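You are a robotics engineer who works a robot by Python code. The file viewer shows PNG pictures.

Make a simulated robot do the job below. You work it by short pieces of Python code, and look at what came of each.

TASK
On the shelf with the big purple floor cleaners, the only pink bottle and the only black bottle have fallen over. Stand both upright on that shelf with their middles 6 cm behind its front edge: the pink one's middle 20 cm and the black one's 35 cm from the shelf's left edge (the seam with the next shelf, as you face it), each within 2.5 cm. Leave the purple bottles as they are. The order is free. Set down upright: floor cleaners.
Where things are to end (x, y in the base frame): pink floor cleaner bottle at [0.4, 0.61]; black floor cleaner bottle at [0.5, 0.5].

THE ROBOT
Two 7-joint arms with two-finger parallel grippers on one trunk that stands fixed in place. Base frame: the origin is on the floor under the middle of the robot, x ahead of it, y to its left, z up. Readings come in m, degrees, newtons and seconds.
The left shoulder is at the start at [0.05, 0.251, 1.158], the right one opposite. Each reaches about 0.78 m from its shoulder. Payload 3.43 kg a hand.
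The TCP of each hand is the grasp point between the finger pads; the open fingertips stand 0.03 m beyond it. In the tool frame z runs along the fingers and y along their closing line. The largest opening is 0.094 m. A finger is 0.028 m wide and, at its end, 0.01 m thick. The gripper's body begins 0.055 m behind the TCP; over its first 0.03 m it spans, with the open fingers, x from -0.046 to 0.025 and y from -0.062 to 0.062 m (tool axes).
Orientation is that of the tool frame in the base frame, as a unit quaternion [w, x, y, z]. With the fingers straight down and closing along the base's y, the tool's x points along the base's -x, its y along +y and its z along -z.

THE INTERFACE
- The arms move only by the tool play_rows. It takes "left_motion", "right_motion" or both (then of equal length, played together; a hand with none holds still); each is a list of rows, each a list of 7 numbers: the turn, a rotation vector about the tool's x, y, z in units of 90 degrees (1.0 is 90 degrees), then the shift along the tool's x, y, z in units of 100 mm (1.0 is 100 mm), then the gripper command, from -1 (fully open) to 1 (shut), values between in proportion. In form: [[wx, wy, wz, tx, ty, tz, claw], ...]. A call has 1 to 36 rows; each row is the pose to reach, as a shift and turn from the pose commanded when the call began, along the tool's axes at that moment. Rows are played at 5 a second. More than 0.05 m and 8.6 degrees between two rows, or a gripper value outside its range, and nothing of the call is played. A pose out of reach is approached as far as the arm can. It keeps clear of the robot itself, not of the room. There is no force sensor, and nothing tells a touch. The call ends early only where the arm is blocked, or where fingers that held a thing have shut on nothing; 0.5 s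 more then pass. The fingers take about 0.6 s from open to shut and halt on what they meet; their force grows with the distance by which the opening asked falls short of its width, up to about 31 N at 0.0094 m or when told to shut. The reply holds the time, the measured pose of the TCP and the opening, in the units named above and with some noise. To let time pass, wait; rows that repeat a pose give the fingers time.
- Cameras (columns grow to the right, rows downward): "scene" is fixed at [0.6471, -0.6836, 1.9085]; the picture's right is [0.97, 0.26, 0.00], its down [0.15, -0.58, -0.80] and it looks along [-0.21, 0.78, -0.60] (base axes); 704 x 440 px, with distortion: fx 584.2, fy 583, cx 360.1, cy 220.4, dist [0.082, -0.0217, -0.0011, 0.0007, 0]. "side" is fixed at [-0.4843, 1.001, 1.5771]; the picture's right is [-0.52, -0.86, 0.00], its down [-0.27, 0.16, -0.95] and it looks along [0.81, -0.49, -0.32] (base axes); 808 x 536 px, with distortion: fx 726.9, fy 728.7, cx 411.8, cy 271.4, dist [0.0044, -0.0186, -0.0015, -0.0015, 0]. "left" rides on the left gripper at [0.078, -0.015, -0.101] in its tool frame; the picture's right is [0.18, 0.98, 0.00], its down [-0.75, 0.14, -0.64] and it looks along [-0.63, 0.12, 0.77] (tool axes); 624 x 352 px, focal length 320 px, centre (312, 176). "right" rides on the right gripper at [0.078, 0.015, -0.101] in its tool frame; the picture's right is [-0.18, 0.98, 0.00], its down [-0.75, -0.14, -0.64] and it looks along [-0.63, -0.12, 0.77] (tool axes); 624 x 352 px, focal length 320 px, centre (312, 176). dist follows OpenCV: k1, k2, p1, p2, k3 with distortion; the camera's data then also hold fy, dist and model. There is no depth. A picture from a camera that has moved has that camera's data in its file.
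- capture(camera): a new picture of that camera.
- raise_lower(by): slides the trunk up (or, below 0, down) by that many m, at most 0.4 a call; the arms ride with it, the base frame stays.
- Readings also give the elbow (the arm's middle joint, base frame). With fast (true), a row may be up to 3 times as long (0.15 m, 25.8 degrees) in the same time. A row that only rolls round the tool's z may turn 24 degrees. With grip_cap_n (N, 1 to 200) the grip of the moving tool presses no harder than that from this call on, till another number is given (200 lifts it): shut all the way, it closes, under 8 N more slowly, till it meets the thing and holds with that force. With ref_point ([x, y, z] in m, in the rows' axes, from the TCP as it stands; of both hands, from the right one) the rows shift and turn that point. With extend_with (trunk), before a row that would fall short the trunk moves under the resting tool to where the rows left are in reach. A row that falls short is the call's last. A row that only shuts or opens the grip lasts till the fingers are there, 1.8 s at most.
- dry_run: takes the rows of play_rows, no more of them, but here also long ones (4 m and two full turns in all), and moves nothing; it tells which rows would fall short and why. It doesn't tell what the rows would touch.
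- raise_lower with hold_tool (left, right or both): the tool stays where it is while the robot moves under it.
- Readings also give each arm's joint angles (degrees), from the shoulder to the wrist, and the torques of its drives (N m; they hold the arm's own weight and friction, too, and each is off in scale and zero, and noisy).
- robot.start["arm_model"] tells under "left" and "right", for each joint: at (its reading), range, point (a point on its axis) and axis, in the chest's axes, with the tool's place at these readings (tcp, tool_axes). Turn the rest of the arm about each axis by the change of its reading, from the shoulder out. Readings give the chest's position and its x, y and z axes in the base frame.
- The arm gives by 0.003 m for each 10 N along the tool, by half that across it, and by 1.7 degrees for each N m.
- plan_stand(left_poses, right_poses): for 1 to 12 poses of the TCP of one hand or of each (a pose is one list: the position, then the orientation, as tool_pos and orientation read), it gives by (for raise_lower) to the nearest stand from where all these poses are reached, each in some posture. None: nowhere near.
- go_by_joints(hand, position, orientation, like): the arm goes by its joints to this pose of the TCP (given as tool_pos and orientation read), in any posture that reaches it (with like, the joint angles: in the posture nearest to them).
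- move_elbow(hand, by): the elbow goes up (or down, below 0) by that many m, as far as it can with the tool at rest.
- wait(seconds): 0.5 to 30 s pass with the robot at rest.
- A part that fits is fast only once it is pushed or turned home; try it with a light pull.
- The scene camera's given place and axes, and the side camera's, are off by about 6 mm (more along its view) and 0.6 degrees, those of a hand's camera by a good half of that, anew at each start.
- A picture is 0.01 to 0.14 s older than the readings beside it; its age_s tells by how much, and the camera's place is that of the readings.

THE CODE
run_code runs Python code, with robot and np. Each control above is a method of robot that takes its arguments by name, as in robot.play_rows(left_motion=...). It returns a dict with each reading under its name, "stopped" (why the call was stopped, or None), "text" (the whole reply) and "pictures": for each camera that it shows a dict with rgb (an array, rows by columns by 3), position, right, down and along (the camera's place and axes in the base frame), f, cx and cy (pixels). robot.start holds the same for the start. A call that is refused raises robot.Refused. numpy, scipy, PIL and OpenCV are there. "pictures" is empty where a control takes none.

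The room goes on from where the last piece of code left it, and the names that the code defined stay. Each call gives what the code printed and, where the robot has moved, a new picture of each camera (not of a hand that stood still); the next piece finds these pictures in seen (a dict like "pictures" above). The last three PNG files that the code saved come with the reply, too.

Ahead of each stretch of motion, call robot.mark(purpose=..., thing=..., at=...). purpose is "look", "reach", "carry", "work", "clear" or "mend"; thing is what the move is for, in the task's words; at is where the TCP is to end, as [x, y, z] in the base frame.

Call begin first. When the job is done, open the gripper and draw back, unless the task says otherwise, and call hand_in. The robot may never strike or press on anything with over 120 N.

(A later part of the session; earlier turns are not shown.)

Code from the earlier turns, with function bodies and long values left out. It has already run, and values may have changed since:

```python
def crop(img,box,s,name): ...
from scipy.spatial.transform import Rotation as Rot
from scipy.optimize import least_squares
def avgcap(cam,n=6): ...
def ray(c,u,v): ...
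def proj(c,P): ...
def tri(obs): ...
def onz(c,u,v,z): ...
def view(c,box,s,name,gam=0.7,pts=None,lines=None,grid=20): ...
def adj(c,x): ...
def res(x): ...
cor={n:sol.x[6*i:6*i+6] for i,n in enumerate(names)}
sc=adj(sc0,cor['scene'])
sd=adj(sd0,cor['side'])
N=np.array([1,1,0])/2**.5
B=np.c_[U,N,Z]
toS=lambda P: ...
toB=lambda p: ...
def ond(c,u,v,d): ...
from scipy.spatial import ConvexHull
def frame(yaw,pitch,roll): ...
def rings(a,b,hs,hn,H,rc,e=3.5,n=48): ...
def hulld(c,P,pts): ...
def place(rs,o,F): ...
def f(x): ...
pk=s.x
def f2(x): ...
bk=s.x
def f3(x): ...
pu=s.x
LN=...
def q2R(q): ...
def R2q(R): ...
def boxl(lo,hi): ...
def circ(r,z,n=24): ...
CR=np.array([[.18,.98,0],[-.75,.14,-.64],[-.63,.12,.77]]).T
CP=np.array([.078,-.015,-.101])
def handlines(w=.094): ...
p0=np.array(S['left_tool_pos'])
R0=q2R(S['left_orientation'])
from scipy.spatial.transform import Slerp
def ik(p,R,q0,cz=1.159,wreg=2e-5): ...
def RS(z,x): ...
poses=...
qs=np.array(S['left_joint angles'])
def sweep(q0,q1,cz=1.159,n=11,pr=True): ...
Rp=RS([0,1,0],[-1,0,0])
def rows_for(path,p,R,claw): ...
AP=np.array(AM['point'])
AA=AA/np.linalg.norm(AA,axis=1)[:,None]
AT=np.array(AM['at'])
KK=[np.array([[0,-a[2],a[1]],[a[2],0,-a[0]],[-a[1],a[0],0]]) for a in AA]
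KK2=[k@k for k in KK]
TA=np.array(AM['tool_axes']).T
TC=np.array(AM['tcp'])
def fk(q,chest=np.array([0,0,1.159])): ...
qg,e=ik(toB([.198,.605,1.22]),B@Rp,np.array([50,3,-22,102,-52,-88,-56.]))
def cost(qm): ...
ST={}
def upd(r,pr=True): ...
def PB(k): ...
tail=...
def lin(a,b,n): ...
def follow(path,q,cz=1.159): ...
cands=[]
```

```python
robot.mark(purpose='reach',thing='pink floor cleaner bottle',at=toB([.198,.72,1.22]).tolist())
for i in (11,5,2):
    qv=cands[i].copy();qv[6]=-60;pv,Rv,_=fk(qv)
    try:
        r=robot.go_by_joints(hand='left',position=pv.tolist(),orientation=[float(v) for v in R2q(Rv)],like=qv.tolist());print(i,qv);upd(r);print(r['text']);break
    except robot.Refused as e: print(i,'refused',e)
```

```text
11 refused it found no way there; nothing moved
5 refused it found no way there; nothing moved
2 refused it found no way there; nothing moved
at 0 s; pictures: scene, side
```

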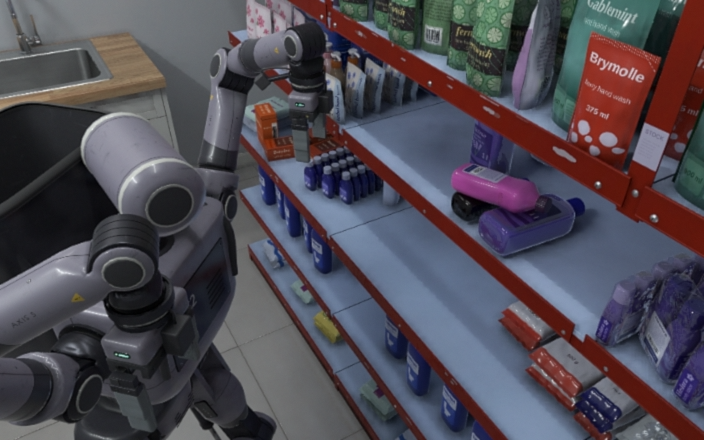

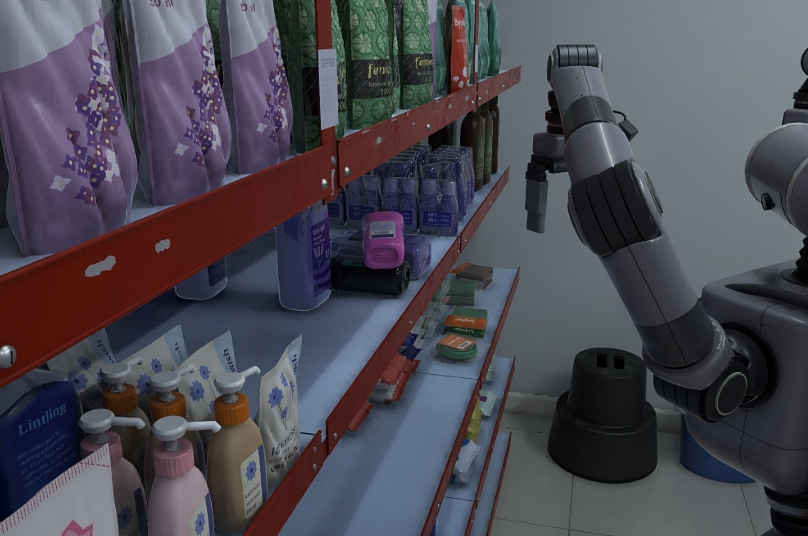

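```python
CMD=[p0.copy(),R0.copy()]
def play(path,claw,pr=True,**kw):
    rows=rows_for(path,CMD[0],CMD[1],claw)
    r=robot.play_rows(left_motion=rows,**kw);upd(r,pr)
    err=np.linalg.norm(ST['p']-path[-1][0]);ang=np.degrees(Rot.from_matrix(ST['R'].T@path[-1][1]).magnitude())
    print(' err',toS(ST['p']-path[-1][0]).round(4),round(ang,2))
    if r['stopped'] is None and err<.008: CMD[0],CMD[1]=path[-1][0].copy(),path[-1][1].copy()
    else: CMD[0],CMD[1]=ST['p'].copy(),ST['R'].copy();print(r['text'])
    return r
def dry(path,claw=-1): return robot.dry_run(left_motion=rows_for(path,CMD[0],CMD[1],claw))['text']
R=RS([.72,.05,-.68],[-.5,-.6,-.55]);P=np.array([-.04,.42,1.42])+.19*R[:,2]
path=lin(tuple(CMD),(toB(P),B@R),7)
print(P,follow(path,qs)[-1],dry(path))
robot.mark(purpose='reach',thing='pink floor cleaner bottle',at=toB([.198,.72,1.22]).tolist())
r=play(path,-1)
```

```text
[0.09795679 0.42958033 1.28970748] (array([   1.62620139,  120.79665555,   38.67164674,  114.97631203,
        -44.65650217,   60.21395008, -141.62903652]), np.float64(5.1591037922122956e-05)) every row is in reach
stopped: None | t 1.9 | tcp S [0.0989 0.429  1.2891] w 0.094 chest [-0.0, 0.0002, 1.1592]
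 x [-0.511 -0.627 -0.588] z [ 0.724  0.055 -0.688] q [1.4, 120.9, 39.0, 115.0, -45.0, 60.2, -141.3] tq [5.02, 5.66, 4.27, -3.95, -0.07, -0.78, 0.03] elbow [-0.31   0.399  1.321]
 err [ 0.001  -0.0006 -0.0006] 0.3
at 2 s; pictures: scene, left, side
```

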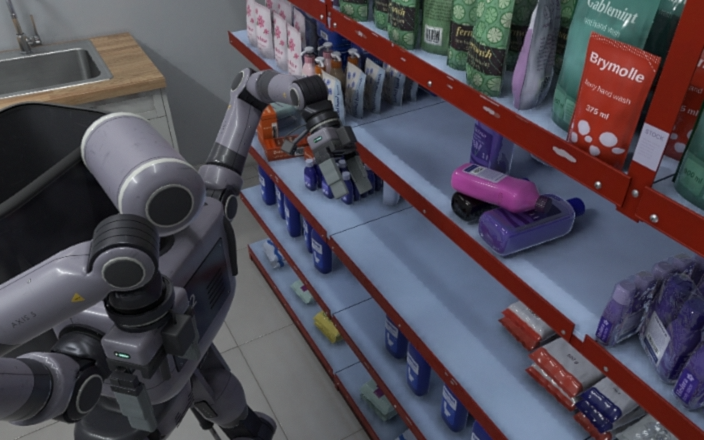

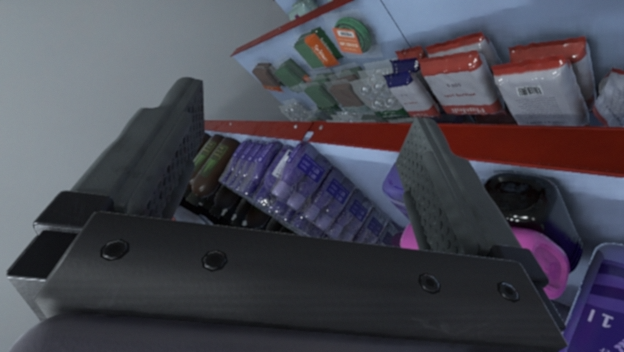

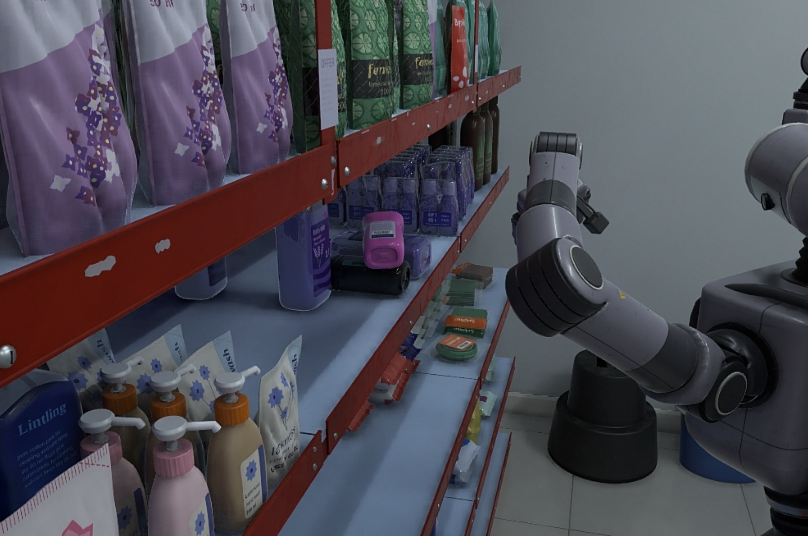

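```python
lf1=avgcap('left');sc1=avgcap('scene');pose1=(ST['p'].copy(),ST['R'].copy())
q1=ST['q'].copy()
opts=[cands[11].copy(),np.array([62,55,-48,126,-8,-25,-80.]),np.array([50,50,-30,130,0,-30,-70.])];opts[0][6]=-60
for qv in opts:
    sw=sweep(q1,qv,pr=False);wd=max(fk(x)[2][5]@N for x in np.linspace(q1,qv,20))
    pv,Rv,_=fk(qv)
    o=follow(lin((pv,Rv),(toB([.198,.605,1.22]),B@Rp),12),qv)
    print(qv.round(0),np.array(sw),round(wd,3),'then rows ->',o[-1][0].round(0),max(e for _,e in o).round(4))
    if sw[1]>.56 or wd>.56: continue
    try:
        r=robot.go_by_joints(hand='left',position=pv.tolist(),orientation=[float(v) for v in R2q(Rv)],like=qv.tolist());upd(r);CMD[:]=[pv,Rv];break
    except robot.Refused as e: print('refused',e)
```

```text
[ 50.  34. -21. 131.  30. -48. -60.] [0.13  0.532 1.29 ] 0.497 then rows -> [ 58.  15. -34. 102. -40. -98. -46.] 0.0001
refused it found no way there; nothing moved
[ 62.  55. -48. 126.  -8. -25. -80.] [0.081 0.508 1.278] 0.509 then rows -> [ 54.   8. -26. 102. -48. -92. -53.] 0.0001
refused it found no way there; nothing moved
[ 50.  50. -30. 130.   0. -30. -70.] [0.08  0.502 1.29 ] 0.498 then rows -> [ 53.   6. -24. 102. -49. -91. -54.] 0.0001
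refused it found no way there; nothing moved
at 2 s; pictures: scene, side
```

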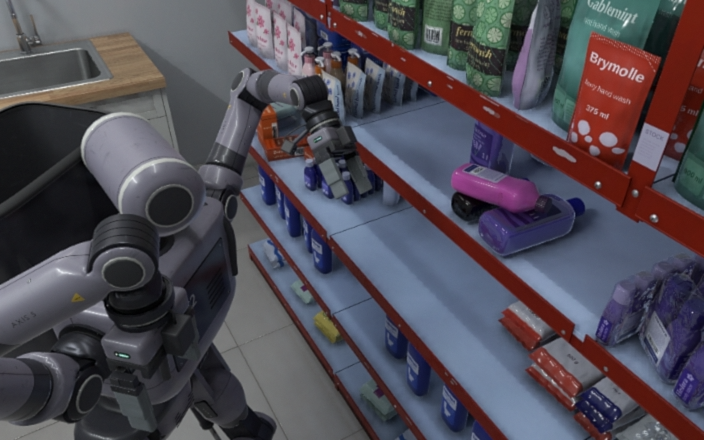

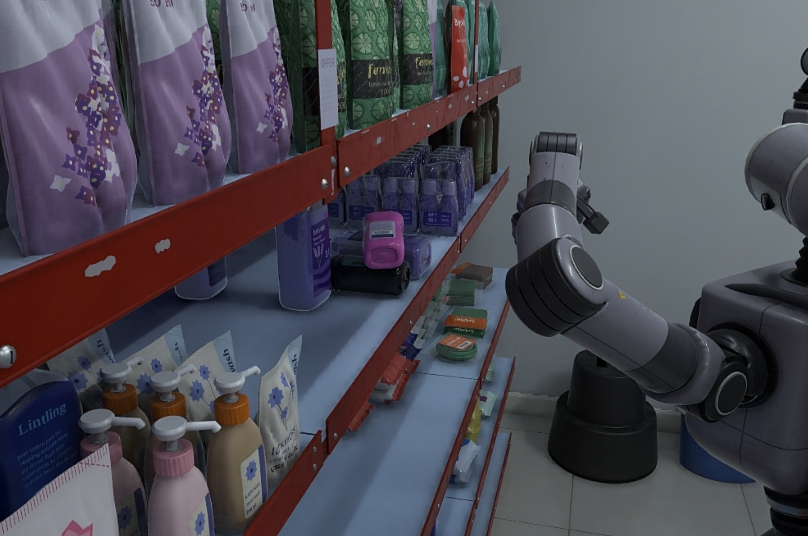

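```python
def fkj(Q,cz=1.159):
    Q=np.atleast_2d(Q);n=len(Q);R=np.tile(np.eye(3),(n,1,1));t=np.zeros((n,3));d=np.radians(Q-AT);pts=[];ax=[]
    for i in range(7):
        pts.append(R@AP[i]+t);ax.append(R@AA[i])
        Ri=np.eye(3)+np.sin(d[:,i])[:,None,None]*KK[i]+(1-np.cos(d[:,i]))[:,None,None]*KK2[i]
        t=np.einsum('nij,nj->ni',R,AP[i]-Ri@AP[i])+t;R=R@Ri
    p=R@TC+t;pts=np.stack(pts,1);ax=np.stack(ax,1)
    J=np.concatenate([np.cross(ax,p[:,None]-pts),.2*ax],2).transpose(0,2,1)
    c=np.array([0,0,cz]);return p+c,R@TA,pts+c,J
def nullv(J):
    v=np.stack([(-1)**i*np.linalg.det(np.delete(J,i,2)) for i in range(7)],1);m=np.linalg.norm(v,axis=1);return v/m[:,None],m
Pg=toB([.198,.605,1.22]);Rg=B@Rp;n=22
def rs(x,wn):
    Q=np.r_[[q1],x.reshape(-1,7)];p,R,pts,J=fkj(Q);dq=np.radians(np.diff(Q,axis=0))
    nv,m=nullv(fkj((Q[1:]+Q[:-1])/2)[3]);W=pts[:,5];E=pts[:,3]
    return np.r_[wn*(nv*dq).sum(1),np.diff(p,axis=0).ravel()*1.3,np.diff(W,axis=0).ravel()*.5,.1*dq.ravel(),.08*np.diff(R,axis=0).ravel(),
      10*(p[-1]-Pg),2*(R[-1]-Rg).ravel(),3*np.maximum(0,W@N-.5),3*np.maximum(0,E@N-.51),3*np.maximum(0,p@N-.606),3*np.maximum(0,.21-W[:,0]),
      .02*np.maximum(0,Q[:,3]-135),.02*np.maximum(0,8-Q[:,1]),100*np.maximum(0,1.6e-4-m)*5]
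x=np.r_[np.linspace(q1,[10,70,20,134,-40,25,-125],9)[1:],np.linspace([10,70,20,134,-40,25,-125],[40,30,-10,130,-30,-30,-90],8)[1:],np.linspace([40,30,-10,130,-30,-30,-90],qg,8)[1:]].ravel()
import time;t0=time.time()
for wn in(.5,5):
    s=least_squares(rs,x,args=(wn,),x_scale=20,max_nfev=40);x=s.x;print(s.cost,time.time()-t0)
Q=np.r_[[q1],x.reshape(-1,7)];p,R,pts,J=fkj(Q)
path=list(zip(p[1:],R[1:]));o=follow(path,q1)
for i in range(1,len(Q)):print(Q[i].round(0),toS(p[i]).round(2),toS(pts[i,5]).round(2),toS(pts[i,3]).round(2),np.linalg.svd(J[i])[1][-1].round(3),np.degrees(Rot.from_matrix(R[i-1].T@R[i]).magnitude()).round(1),o[i-1][0].round(0))
print(dry(path+tail))
```

```text
0.019344079949138747 3.295498847961426
0.019626919933427668 5.505866050720215
[   3.  114.   37.  116.  -43.   58. -136.] [0.09 0.43 1.29] [-0.06  0.44  1.4 ] [-0.32  0.41  1.29] 0.083 12.9 [   3.  114.   37.  116.  -43.   58. -136.]
[   5.  106.   34.  117.  -41.   57. -131.] [0.08 0.44 1.28] [-0.08  0.46  1.38] [-0.34  0.42  1.25] 0.075 12.9 [   4.  106.   35.  117.  -41.   57. -131.]
[   7.   97.   32.  119.  -41.   56. -123.] [0.07 0.44 1.28] [-0.1   0.48  1.36] [-0.34  0.43  1.21] 0.064 13.1 [   6.   97.   33.  119.  -41.   57. -123.]
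[   8.   85.   32.  121.  -44.   55. -114.] [0.06 0.45 1.28] [-0.12  0.49  1.32] [-0.34  0.44  1.15] 0.058 14.2 [   5.   86.   35.  121.  -44.   55. -115.]
[   5.   74.   34.  124.  -45.   51. -108.] [0.06 0.45 1.27] [-0.13  0.5   1.28] [-0.33  0.43  1.09] 0.064 15.7 [   2.   75.   36.  124.  -44.   50. -109.]
[   3.   65.   32.  126.  -43.   43. -105.] [0.06 0.45 1.27] [-0.12  0.5   1.24] [-0.32  0.42  1.05] 0.068 16.3 [   1.   67.   34.  126.  -41.   41. -107.]
[   4.   58.   27.  128.  -40.   34. -104.] [0.07 0.46 1.27] [-0.11  0.5   1.2 ] [-0.3   0.42  1.01] 0.073 16.0 [   2.   60.   27.  128.  -37.   33. -106.]
[   7.   53.   20.  128.  -36.   28. -101.] [0.08 0.47 1.27] [-0.09  0.5   1.18] [-0.29  0.41  0.99] 0.078 14.6 [   6.   54.   20.  128.  -34.   27. -104.]
[  9.  50.  15. 127. -33.  21. -98.] [0.09 0.48 1.27] [-0.07  0.5   1.16] [-0.27  0.41  0.98] 0.081 13.0 [   9.   51.   14.  127.  -30.   21. -100.]
[ 12.  48.  10. 126. -30.  15. -94.] [0.1  0.5  1.27] [-0.05  0.5   1.15] [-0.26  0.41  0.97] 0.081 11.9 [ 12.  49.   9. 126. -27.  15. -96.]
[ 15.  47.   5. 125. -27.   8. -89.] [0.11 0.51 1.27] [-0.03  0.5   1.15] [-0.25  0.42  0.97] 0.08 11.4 [ 15.  47.   5. 125. -24.   8. -92.]
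[ 18.  47.   0. 125. -23.  -0. -85.] [0.13 0.52 1.27] [-0.02  0.49  1.15] [-0.24  0.42  0.97] 0.079 11.2 [ 18.  47.   0. 125. -20.  -0. -88.]
[ 22.  47.  -4. 126. -19. -10. -81.] [0.14 0.54 1.27] [-0.    0.48  1.15] [-0.23  0.43  0.98] 0.078 11.0 [ 22.  46.  -4. 126. -16. -10. -85.]
[ 26.  47.  -8. 127. -14. -21. -79.] [0.15 0.55 1.26] [0.01 0.47 1.16] [-0.22  0.44  0.98] 0.078 10.9 [ 25.  45.  -7. 127. -11. -21. -83.]
[ 30.  45. -12. 127.  -9. -33. -78.] [0.16 0.56 1.26] [0.02 0.46 1.17] [-0.2   0.45  0.99] 0.079 10.7 [ 30.  43. -11. 127.  -6. -33. -82.]
[ 35.  42. -15. 128.  -6. -46. -77.] [0.16 0.57 1.26] [0.03 0.45 1.18] [-0.18  0.45  0.99] 0.083 10.5 [ 34.  39. -13. 128.  -5. -46. -81.]
[ 40.  36. -17. 127.  -7. -58. -76.] [0.17 0.58 1.25] [0.05 0.44 1.2 ] [-0.14  0.45  0.98] 0.088 10.3 [ 39.  33. -15. 127.  -6. -58. -80.]
[ 43.  29. -18. 124. -12. -69. -75.] [0.18 0.58 1.24] [0.07 0.43 1.21] [-0.1   0.45  0.98] 0.094 10.1 [ 43.  26. -16. 124. -12. -69. -78.]
[ 47.  22. -20. 121. -20. -78. -72.] [0.18 0.59 1.24] [0.1  0.42 1.22] [-0.07  0.44  0.98] 0.101 10.0 [ 46.  20. -19. 121. -20. -77. -74.]
[ 49.  17. -22. 115. -29. -84. -67.] [0.19 0.6  1.23] [0.13 0.42 1.22] [-0.03  0.43  0.99] 0.108 10.0 [ 48.  14. -21. 115. -30. -83. -69.]
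[ 52.  12. -24. 109. -39. -88. -61.] [0.19 0.6  1.23] [0.16 0.41 1.22] [-0.01  0.42  0.99] 0.114 9.9 [ 51.  10. -23. 109. -40. -87. -62.]
[ 54.   8. -26. 102. -48. -92. -53.] [0.2  0.61 1.22] [0.2  0.42 1.22] [0.01 0.41 1.  ] 0.116 9.9 [ 53.   6. -24. 102. -49. -91. -54.]
left hand would fall short: row 14, 15, 16, 17, 18, 19, 25, 26, 27, 29 (row 14: joint 3, 5 at its end (1 is at the shoulder); short by 0.004 m and 57.0 degrees; another posture of the arm reaches the last pose; with extend_with the robot looks for a place from which the rows are in reach)
at 2 s; pictures: scene, side
```

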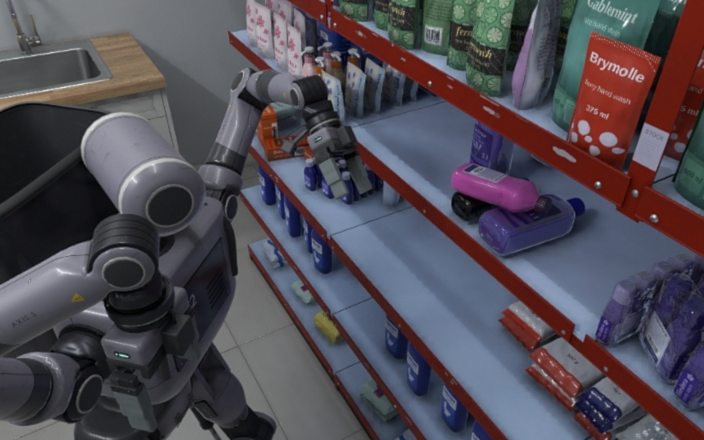

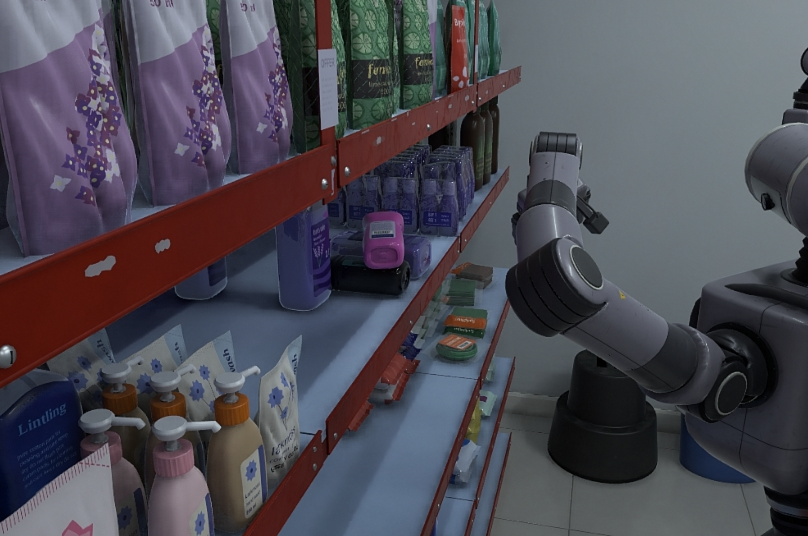

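```python
print([round(np.degrees(Rot.from_matrix(CMD[1].T@b).magnitude())) for a,b in path])
def rows_for(path,p,R,claw):
    out=[];prev=np.zeros(3)
    for i,(pp,RR) in enumerate(path):
        c=claw[i] if np.ndim(claw) else claw
        v=Rot.from_matrix(R.T@RR).as_rotvec();a=np.linalg.norm(v)
        if a>1e-6:
            v2=v*(a-2*np.pi)/a
            if np.linalg.norm(v2-prev)<np.linalg.norm(v-prev):v=v2
        prev=v
        out.append([float(x) for x in np.r_[v/(np.pi/2),R.T@(pp-p)/.1,c]])
    return out
print(dry(path+tail))
q=o[-1][0];a=path[-1]
for b in tail:
    oo=follow(lin(a,b,12),q);q=oo[-1][0];a=b;print(toS(b[0]).round(2),q.round(0),max(e for _,e in oo).round(4),toS(fk(q)[2][3]).round(2))
```

```text
[13, 26, 39, 53, 68, 84, 100, 114, 127, 138, 149, 160, 171, 179, 168, 158, 149, 140, 132, 125, 120, 116]
left hand would fall short: row 26, 29 (row 26: joint 4 at its end (1 is at the shoulder); short by 0.005 m and 0.0 degrees; another posture of the arm reaches the last pose; with extend_with the robot looks for a place from which the rows are in reach)
[0.2  0.72 1.22] [ 60.  12. -18.  82. -42. -74. -48.] 0.0 [0.   0.44 1.03]
[0.19 0.69 1.28] [ 66.  10. -18.  86. -41. -81. -56.] 0.0 [0.02 0.44 1.05]
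[-0.15  0.7   1.22] [ 32.  13.  46. 126.   6. -52. -17.] 0.0 [-0.08  0.38  0.92]
[-0.15  0.61  1.21] [ 24.   6.  48. 144.   7. -59. -16.] 0.0048 [-0.08  0.34  0.89]
[0.15 0.66 1.23] [  78.  -10.   16.   81.  -51. -108.    7.] 0.0032 [0.1  0.39 1.12]
[0.15 0.73 1.17] [  99.    6.   31.   24.  -44. -104.   21.] 0.0003 [0.03 0.45 1.22]
[0.  0.7 1.2] [ 31.   3.  22. 118. -33. -41.  10.] 0.0003 [-0.04  0.35  0.91]
at 2 s; pictures: scene, side
```

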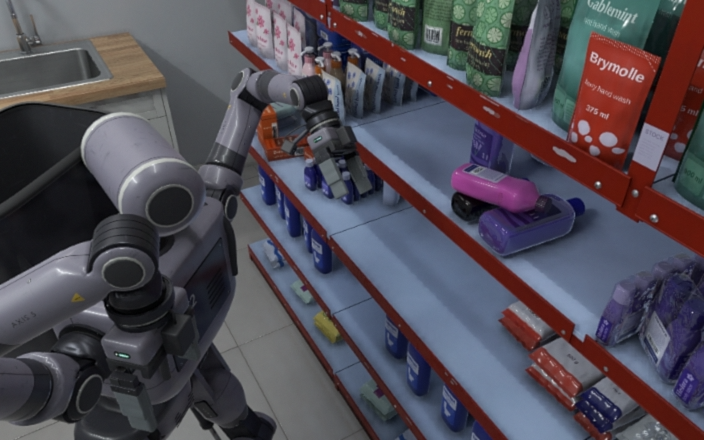

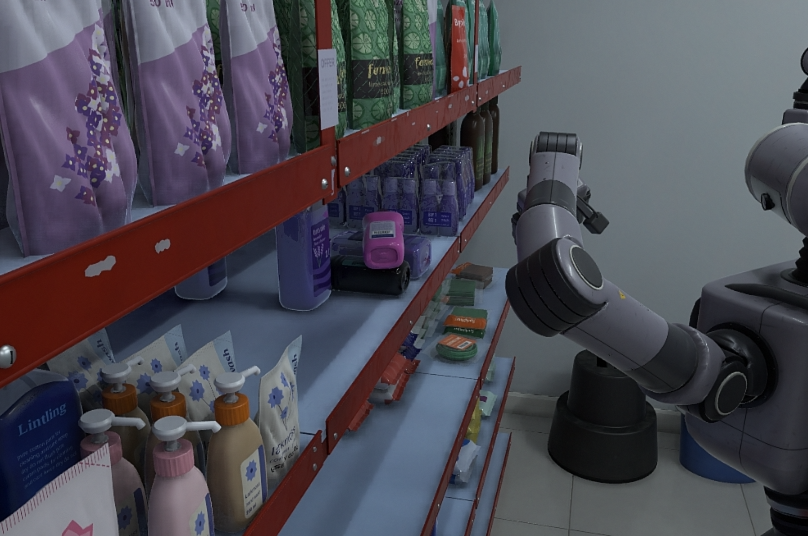

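```python
def RSy(z,y):
    y=np.array(y,float);y/=np.linalg.norm(y);z=np.array(z,float);z=z-y*(z@y);z/=np.linalg.norm(z);return np.c_[np.cross(y,z),y,z]
Rpk=RSy([.02,1,0],[-.095,.012,.995])
Pg=toB([.196,.605,1.22]);Rg=B@Rpk
s=least_squares(rs,x,args=(5,),x_scale=20,max_nfev=40);x=s.x
Q=np.r_[[q1],x.reshape(-1,7)]
from scipy.interpolate import CubicSpline
def resample(dense,step=.04,ang=7.8,n=None):
    P=np.array([d[0] for d in dense]);Rs=Rot.from_matrix([d[1] for d in dense])
    dl=np.maximum(np.linalg.norm(np.diff(P,axis=0),axis=1)/step,np.degrees((Rs[:-1].inv()*Rs[1:]).magnitude())/ang)+1e-9
    c=np.r_[0,np.cumsum(dl)];n=n or int(np.ceil(c[-1]));t=np.linspace(0,c[-1],n+1)[1:];t[-1]=c[-1]
    sl=Slerp(c,Rs);return [(np.array([np.interp(u,c,P[:,k]) for k in range(3)]),sl(u).as_matrix()) for u in t]
Qd=CubicSpline(np.arange(len(Q)),Q)(np.linspace(0,len(Q)-1,200));p,R,pts,J=fkj(Qd)
path=resample(list(zip(p,R)),n=36);path[-1]=(Pg,Rg)
def hpts(w):
    out=[]
    for k,Ls in handlines(w).items():
        for l in Ls:
            out.append(np.linspace(l[0],l[1],8) if len(l)==2 else l)
    return np.vstack(out)
HP=hpts(.094)
print('max d of hand',max(((HP@b.T+a)@N).max() for a,b in path))
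o=follow(path,q1);print(o[-1],dry(path))
cl=lambda w:1-2*w/.094
claws=np.r_[np.full(26,-1.),np.linspace(-1,cl(.074),6),np.full(4,cl(.074))]
robot.mark(purpose='reach',thing='pink floor cleaner bottle',at=toB([.198,.72,1.22]).tolist())
try: r=play(path,claws)
except robot.Refused as e:
    print(e);r=play(path[:18],claws[:18])
    if r['stopped'] is None and abs(ST['q']-o[17][0]).max()<20: r=play(path[18:],claws[18:])
```

```text
max d of hand 0.635954840647861
(array([ 52.98668558,   6.8783491 , -24.06772019, 103.09747767,
       -47.52433161, -90.8906353 , -49.31813512]), np.float64(5.717502295065571e-05)) every row is in reach
stopped: None | t 9.6 | tcp S [0.1969 0.6053 1.2208] w 0.0742 chest [-0.0, 0.0004, 1.1589]
 x [-0.995  0.017 -0.097] z [ 0.018  1.    -0.005] q [54.2, 8.7, -26.1, 102.7, -46.1, -92.3, -47.5] tq [13.32, -0.33, 2.28, 3.06, -0.57, 0.82, -0.06] elbow [0.014 0.416 0.997]
 err [0.0009 0.0003 0.0008] 0.37
at 10 s; pictures: scene, left, side
```

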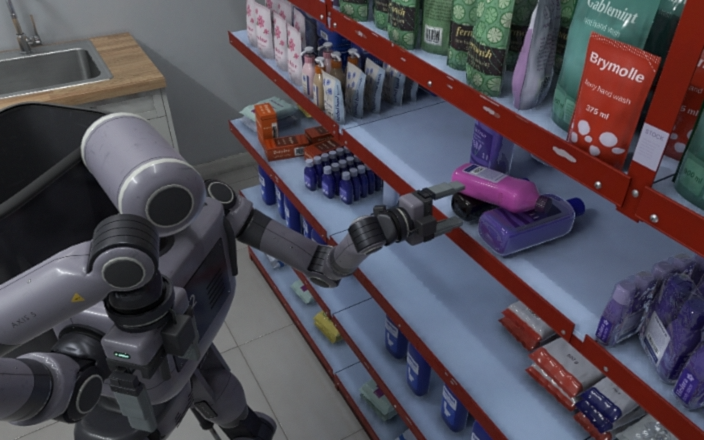

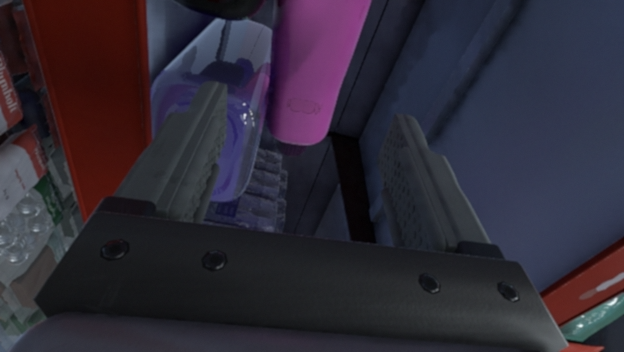

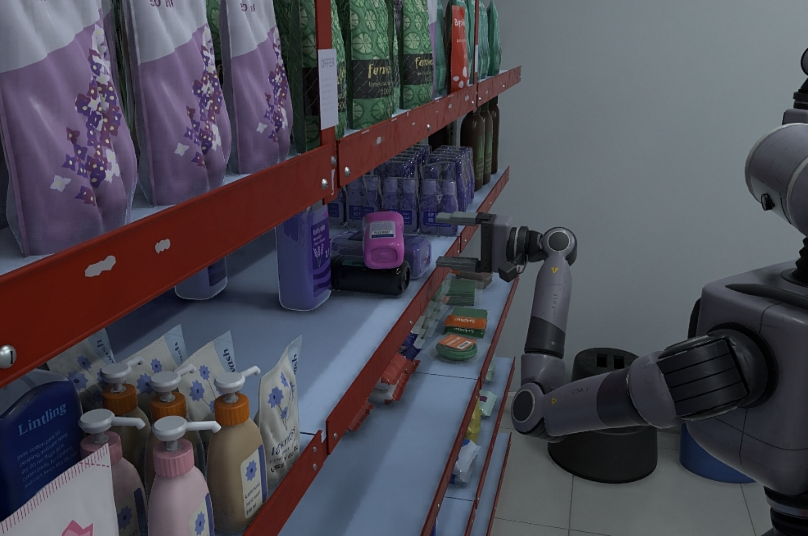

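```python
lf2=avgcap('left');sc2=adj(avgcap('scene'),cor['scene']);sd2=adj(avgcap('side'),cor['side']);pose2=(ST['p'].copy(),ST['R'].copy())
HL=[l@CMD[1].T+CMD[0] for l in handlines(.074)['fing']]
lip=[toB(np.array([[s_,.650,z_] for s_ in np.linspace(.14,.5,10)])) for z_ in(1.1415,1.098)]
view(lf2,(0,0,460,260),3,'a.png',gam=.55,lines=LN+HL+lip)
view(sc2,(390,160,520,260),10,'b.png',gam=.6,grid=10,lines=HL)
view(sd2,(350,195,520,300),8,'c.png',gam=.6,grid=10,lines=HL)
```

```text
at 10 s; pictures: a.png, b.png, c.png
```

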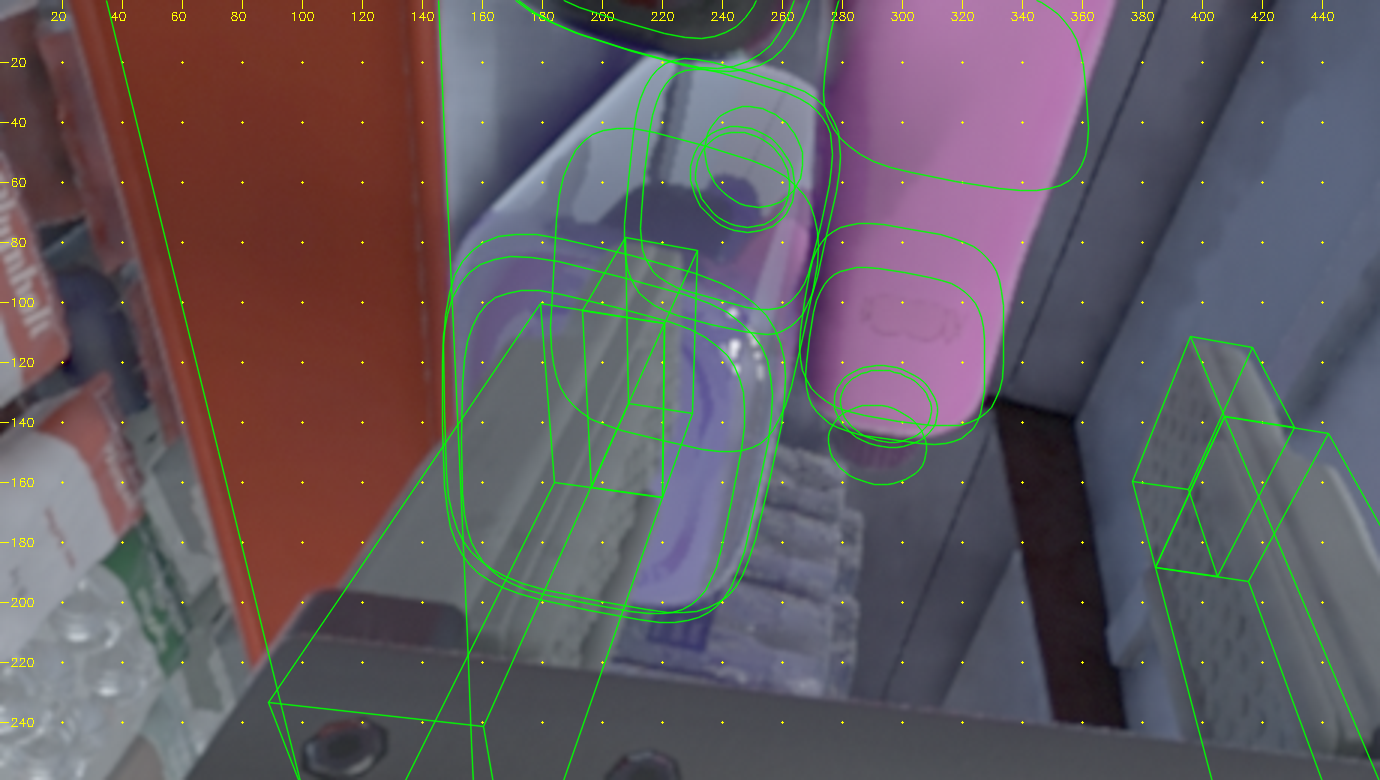

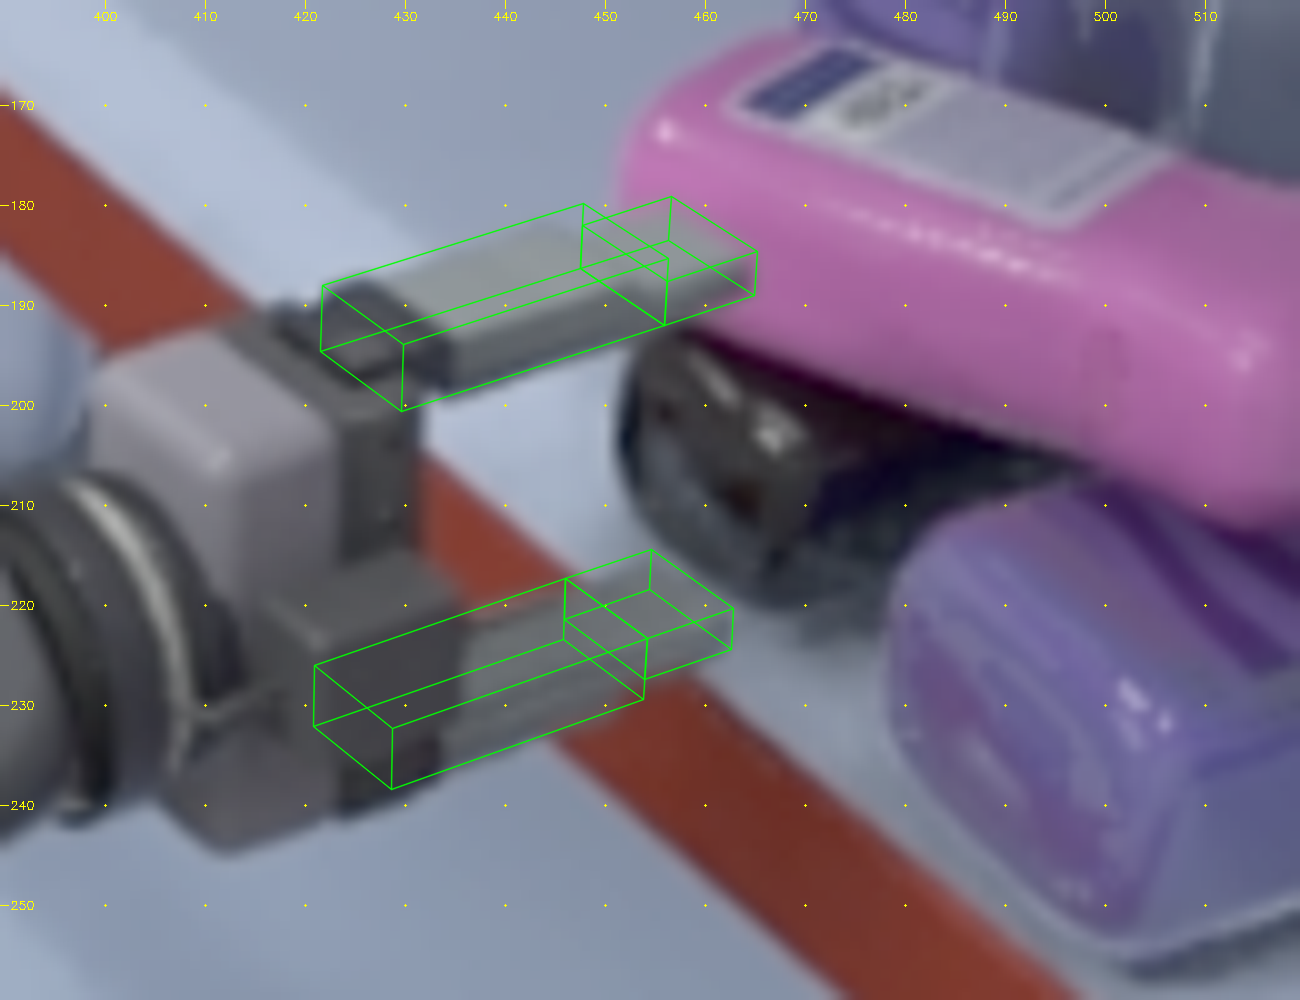

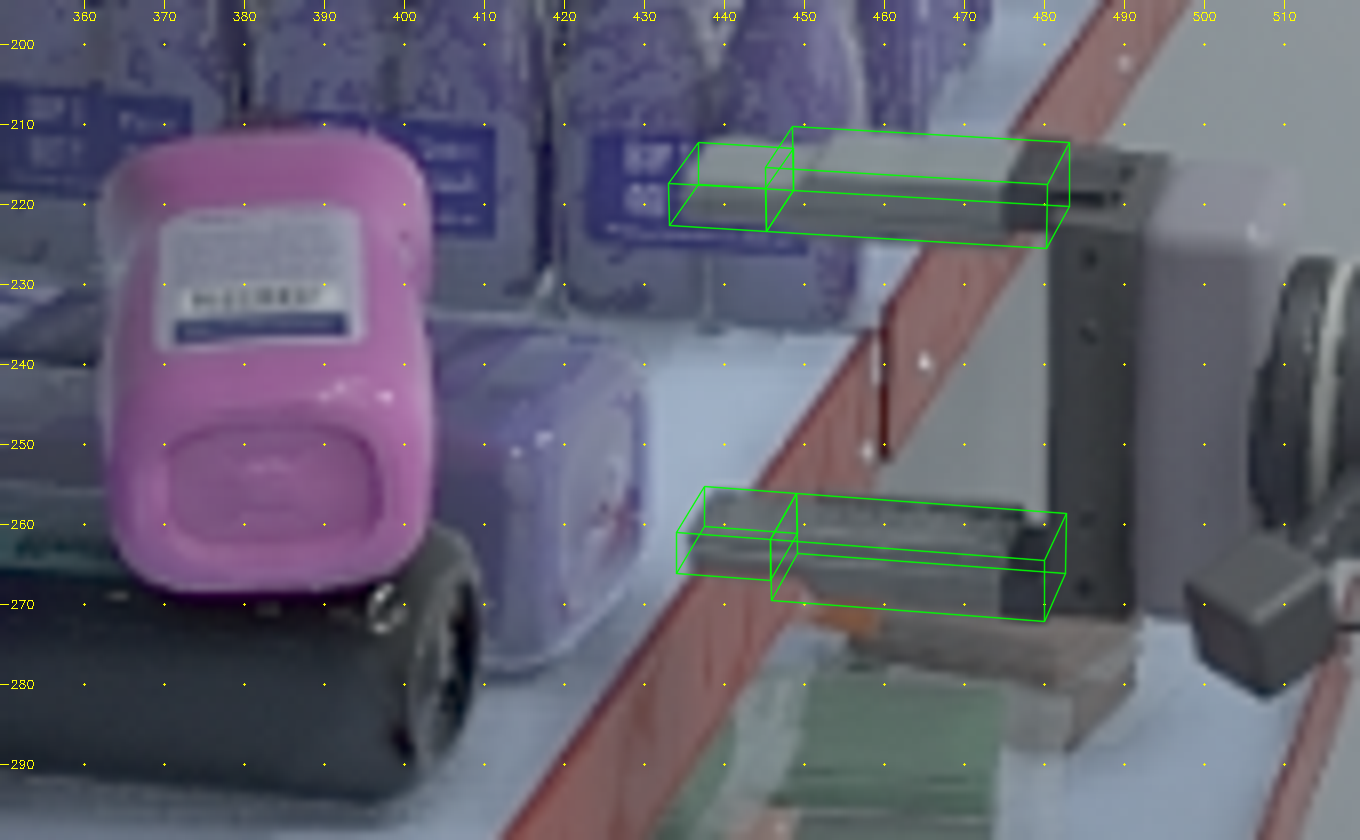

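```python
def boxs(lo,hi,st=.004):
    g=[np.linspace(a,b,max(2,int(abs(b-a)/st)+1)) for a,b in zip(lo,hi)]
    P=np.stack(np.meshgrid(*g,indexing='ij'),-1).reshape(-1,3)
    m=np.zeros(len(P),bool)
    for k in range(3):m|=(P[:,k]==g[k][0])|(P[:,k]==g[k][-1])
    return P[m]
def hand(w):
    H={}
    for s_,nm in((1,'f+'),(-1,'f-')):
        H[nm]=np.r_[boxs([-.014,s_*w/2,-.055],[.014,s_*(w/2+.014),.006]),boxs([-.014,s_*w/2,.006],[.014,s_*(w/2+.01),.03])]
    H['body']=boxs([-.025,-.048,-.108],[.025,.048,-.055]);H['motor']=boxs([-.046,-.022,-.105],[-.025,.022,-.064])
    H['cyl']=np.vstack([circ(.035,z) for z in np.arange(-.22,-.105,.01)])
    H['cam']=boxs([-.012,-.012,-.021],[.012,.012,.001])@CR.T+CP
    return H
def hull(P): return ConvexHull(P).equations
def botl(rg,o,F): b,c=rg;return [hull(np.vstack(b)@F.T+o),hull(np.vstack(c)@F.T+o)]
def bh(lo,hi): return [hull(np.array([[x,y,z] for x in(lo[0],hi[0]) for y in(lo[1],hi[1]) for z in(lo[2],hi[2])]))]
OB={'pink':botl(rings(*pk[6:13]),pk[:3]+[0,0,.001],frame(*pk[3:6])),'black':botl(rings(*bk[4:10]),bk[:3],frame(bk[3],0,0)),'lying':botl(rings(*pu[4:11]),pu[:3],frame(pu[3],0,0)),
'standing':botl(rings(*pu[4:11]),np.array([.062,.838,1.13]),np.eye(3)),'shelf':bh([-1,.652,1.1],[1,1.2,1.13]),'lip':bh([-1,.648,1.098],[1,.654,1.1418]),'upper':bh([-1,.624,1.42],[1,1.2,1.8]),
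'pouch':bh([-1,.66,1.13],[-.35,1.1,1.33])}
def clear(parts,p,R,obs=None,thr=.02):
    out={}
    for a,P in parts.items():
        W=P@R.T+p
        for b,hs in OB.items():
            if obs and b not in obs: continue
            d=min((W@h[:,:3].T+h[:,3]).max(1).min() for h in hs)
            if d<thr: out[a,b]=round(float(d),4)
    return out
H74=hand(.074)
for s_ in(.193,.195,.197,.199):
    for d_ in(.716,.722): print(s_,d_,clear(H74,np.array([s_,d_,1.222]),Rpk,thr=.012))
LS=place(sum(rings(*pu[4:11]),[]),np.array([.062,.838,1.13]),np.eye(3))
view(sd,(260,195,440,320),6,'a.png',lines=LS);view(sc,(440,110,600,240),6,'b.png',lines=LS);view(lf1,(350,100,624,352),4,'c.png',lines=LS+LN,gam=.55)
```

```text
0.193 0.716 {('f+', 'pink'): 0.0092, ('f-', 'pink'): 0.0075, ('f-', 'black'): 0.004, ('f-', 'lying'): 0.0047}
0.193 0.722 {('f+', 'pink'): 0.0093, ('f-', 'pink'): 0.0074, ('f-', 'black'): 0.0039, ('f-', 'lying'): 0.0047, ('body', 'black'): 0.0117, ('body', 'lying'): 0.0066}
0.195 0.716 {('f+', 'pink'): 0.009, ('f-', 'pink'): 0.0077, ('f-', 'black'): 0.006, ('f-', 'lying'): 0.0027}
0.195 0.722 {('f+', 'pink'): 0.0091, ('f-', 'pink'): 0.0076, ('f-', 'black'): 0.0059, ('f-', 'lying'): 0.0027, ('body', 'black'): 0.0118, ('body', 'lying'): 0.0064}
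0.197 0.716 {('f+', 'pink'): 0.0089, ('f-', 'pink'): 0.0079, ('f-', 'black'): 0.008, ('f-', 'lying'): 0.0007}
0.197 0.722 {('f+', 'pink'): 0.0089, ('f-', 'pink'): 0.0078, ('f-', 'black'): 0.0079, ('f-', 'lying'): 0.0007, ('body', 'lying'): 0.0062}
0.199 0.716 {('f+', 'pink'): 0.0087, ('f-', 'pink'): 0.0081, ('f-', 'black'): 0.01, ('f-', 'lying'): -0.0013}
0.199 0.722 {('f+', 'pink'): 0.0088, ('f-', 'pink'): 0.008, ('f-', 'black'): 0.0099, ('f-', 'lying'): -0.0013, ('body', 'lying'): 0.0061}
at 10 s; pictures: a.png, b.png, c.png
```

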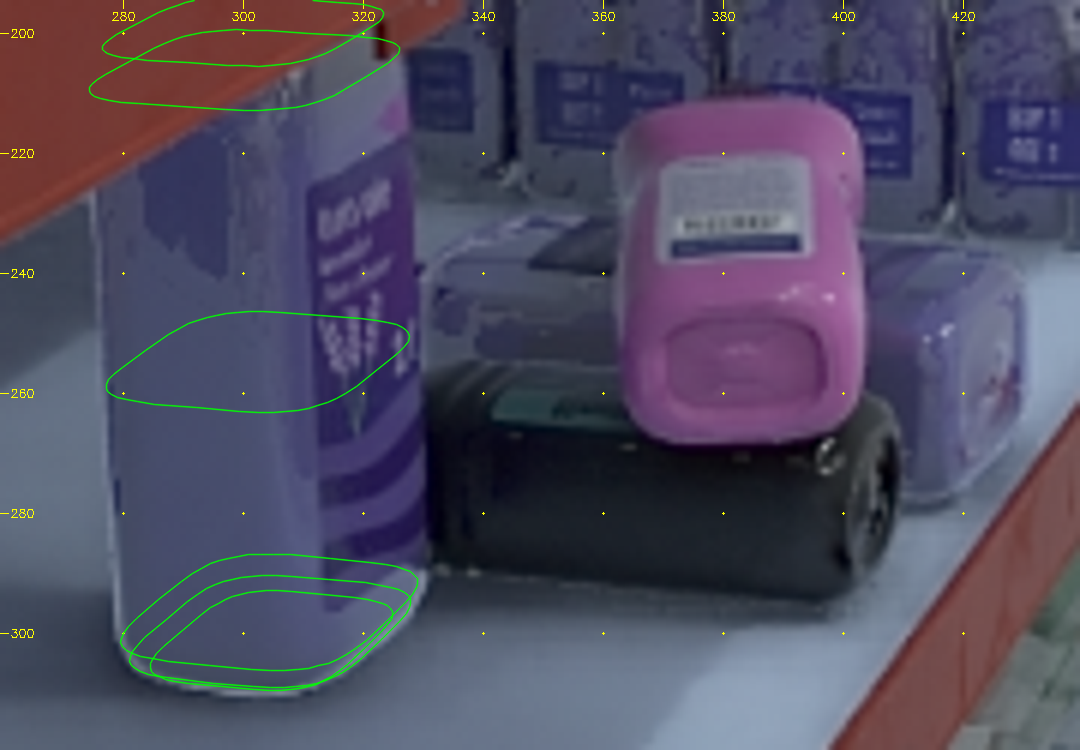

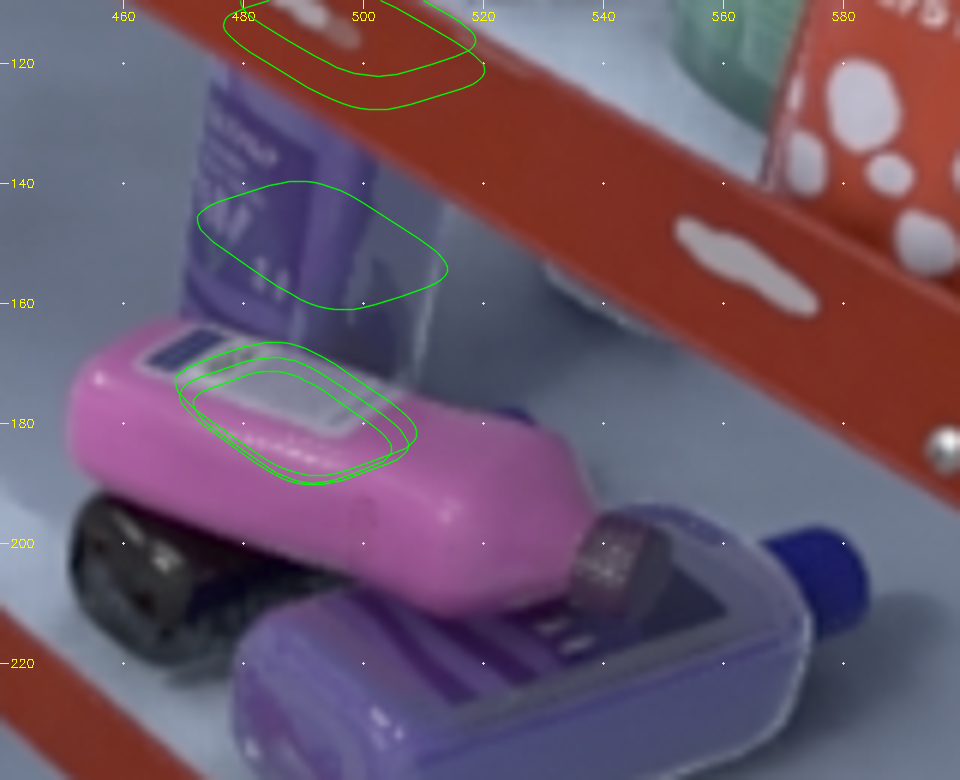

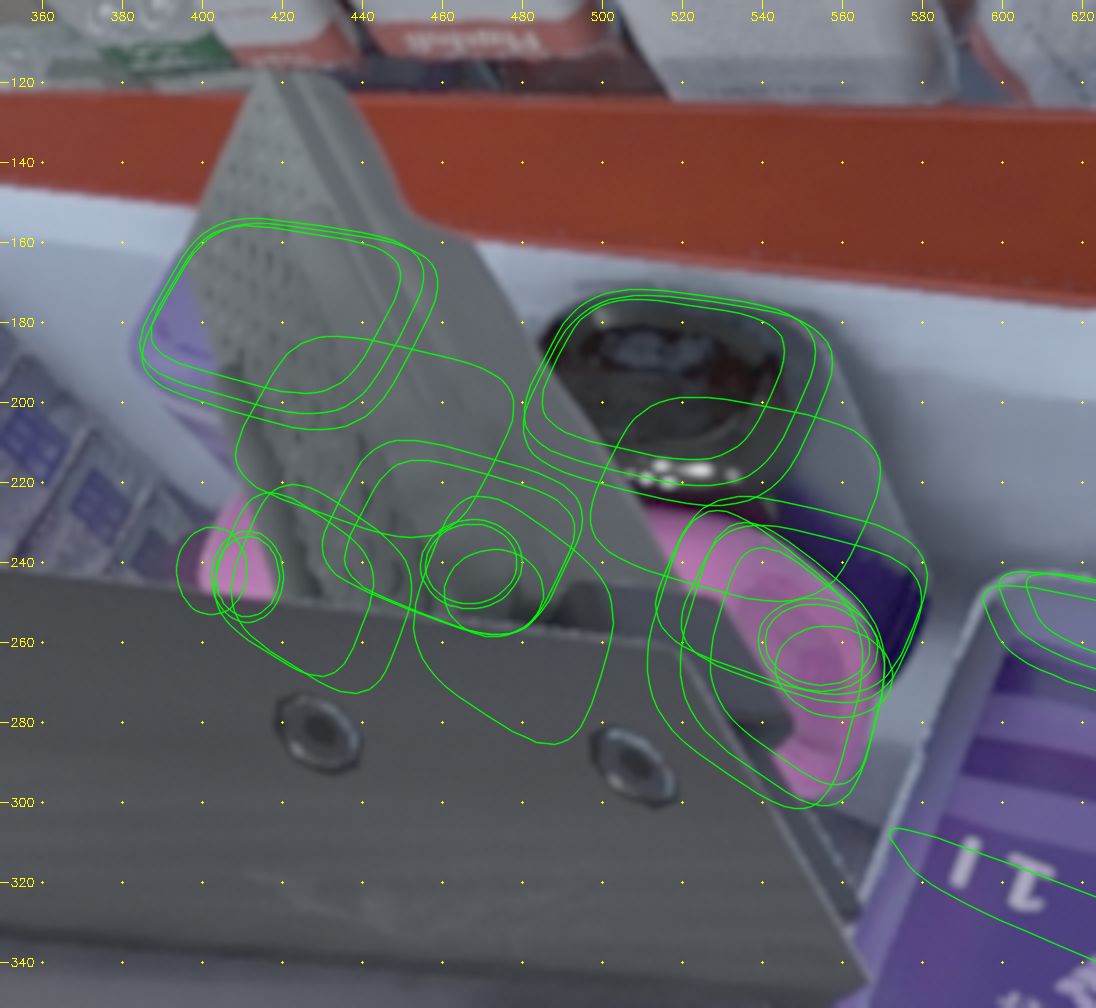

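```python
G=np.array([.1928,.722,1.2215])
path=[(toB(p),B@Rpk) for p in [[.1935,.617,1.221]]+[G-Rpk[:,2]*k for k in(.088,.070,.053,.037,.022,.009,0)]]
robot.mark(purpose='reach',thing='pink floor cleaner bottle',at=toB(G).tolist())
r=play(path,cl(.070))
```

```text
stopped: None | t 11.6 | tcp S [0.1949 0.7229 1.2211] w 0.0699 chest [0.0002, 0.0004, 1.1589]
 x [-0.995  0.018 -0.094] z [ 0.019  1.    -0.009] q [60.0, 14.4, -19.1, 83.0, -38.6, -75.0, -42.3] tq [14.59, 1.0, 2.19, 3.99, -0.6, 0.82, 0.0] elbow [-0.008  0.444  1.029]
 err [ 0.0021  0.0009 -0.0004] 0.12
at 12 s; pictures: scene, left, side
```

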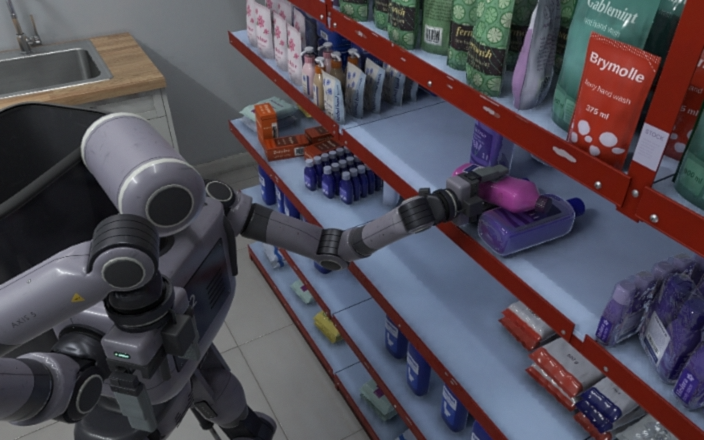

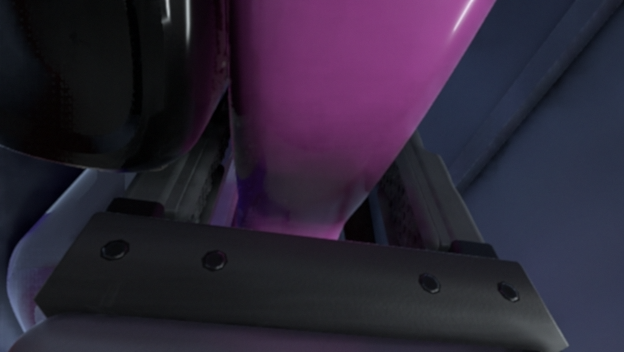

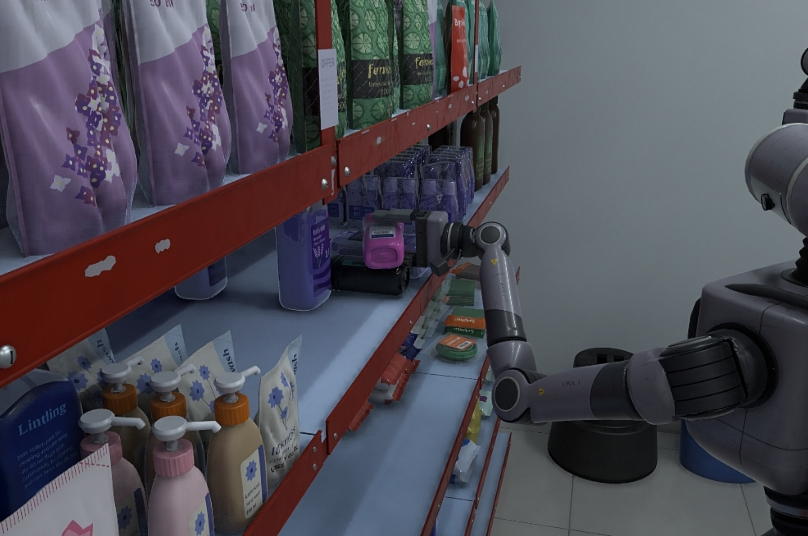

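```python
robot.mark(purpose='reach',thing='pink floor cleaner bottle',at=toB(G).tolist())
r=play([tuple(CMD)],1)
def look(n=5):
    return avgcap('left',n),adj(avgcap('scene',n),cor['scene']),adj(avgcap('side',n),cor['side'])
lf3,sc3,sd3=look()
view(sc3,(420,140,600,270),7,'a.png',gam=.6,grid=10,lines=LN)
view(sd3,(330,190,480,300),8,'b.png',gam=.6,grid=10,lines=LN)
```

```text
stopped: None | t 13.4 | tcp S [0.1936 0.7235 1.2197] w 0.0565 chest [0.0006, 0.0006, 1.1588]
 x [-0.995  0.017 -0.098] z [ 0.018  1.    -0.014] q [60.0, 14.4, -19.1, 83.0, -38.5, -75.1, -42.2] tq [17.93, 0.68, 2.69, 5.03, -1.18, 1.4, -0.13] elbow [-0.007  0.444  1.03 ]
 err [ 0.0008  0.0015 -0.0018] 0.3
at 13 s; pictures: scene, left, side, a.png, b.png
```

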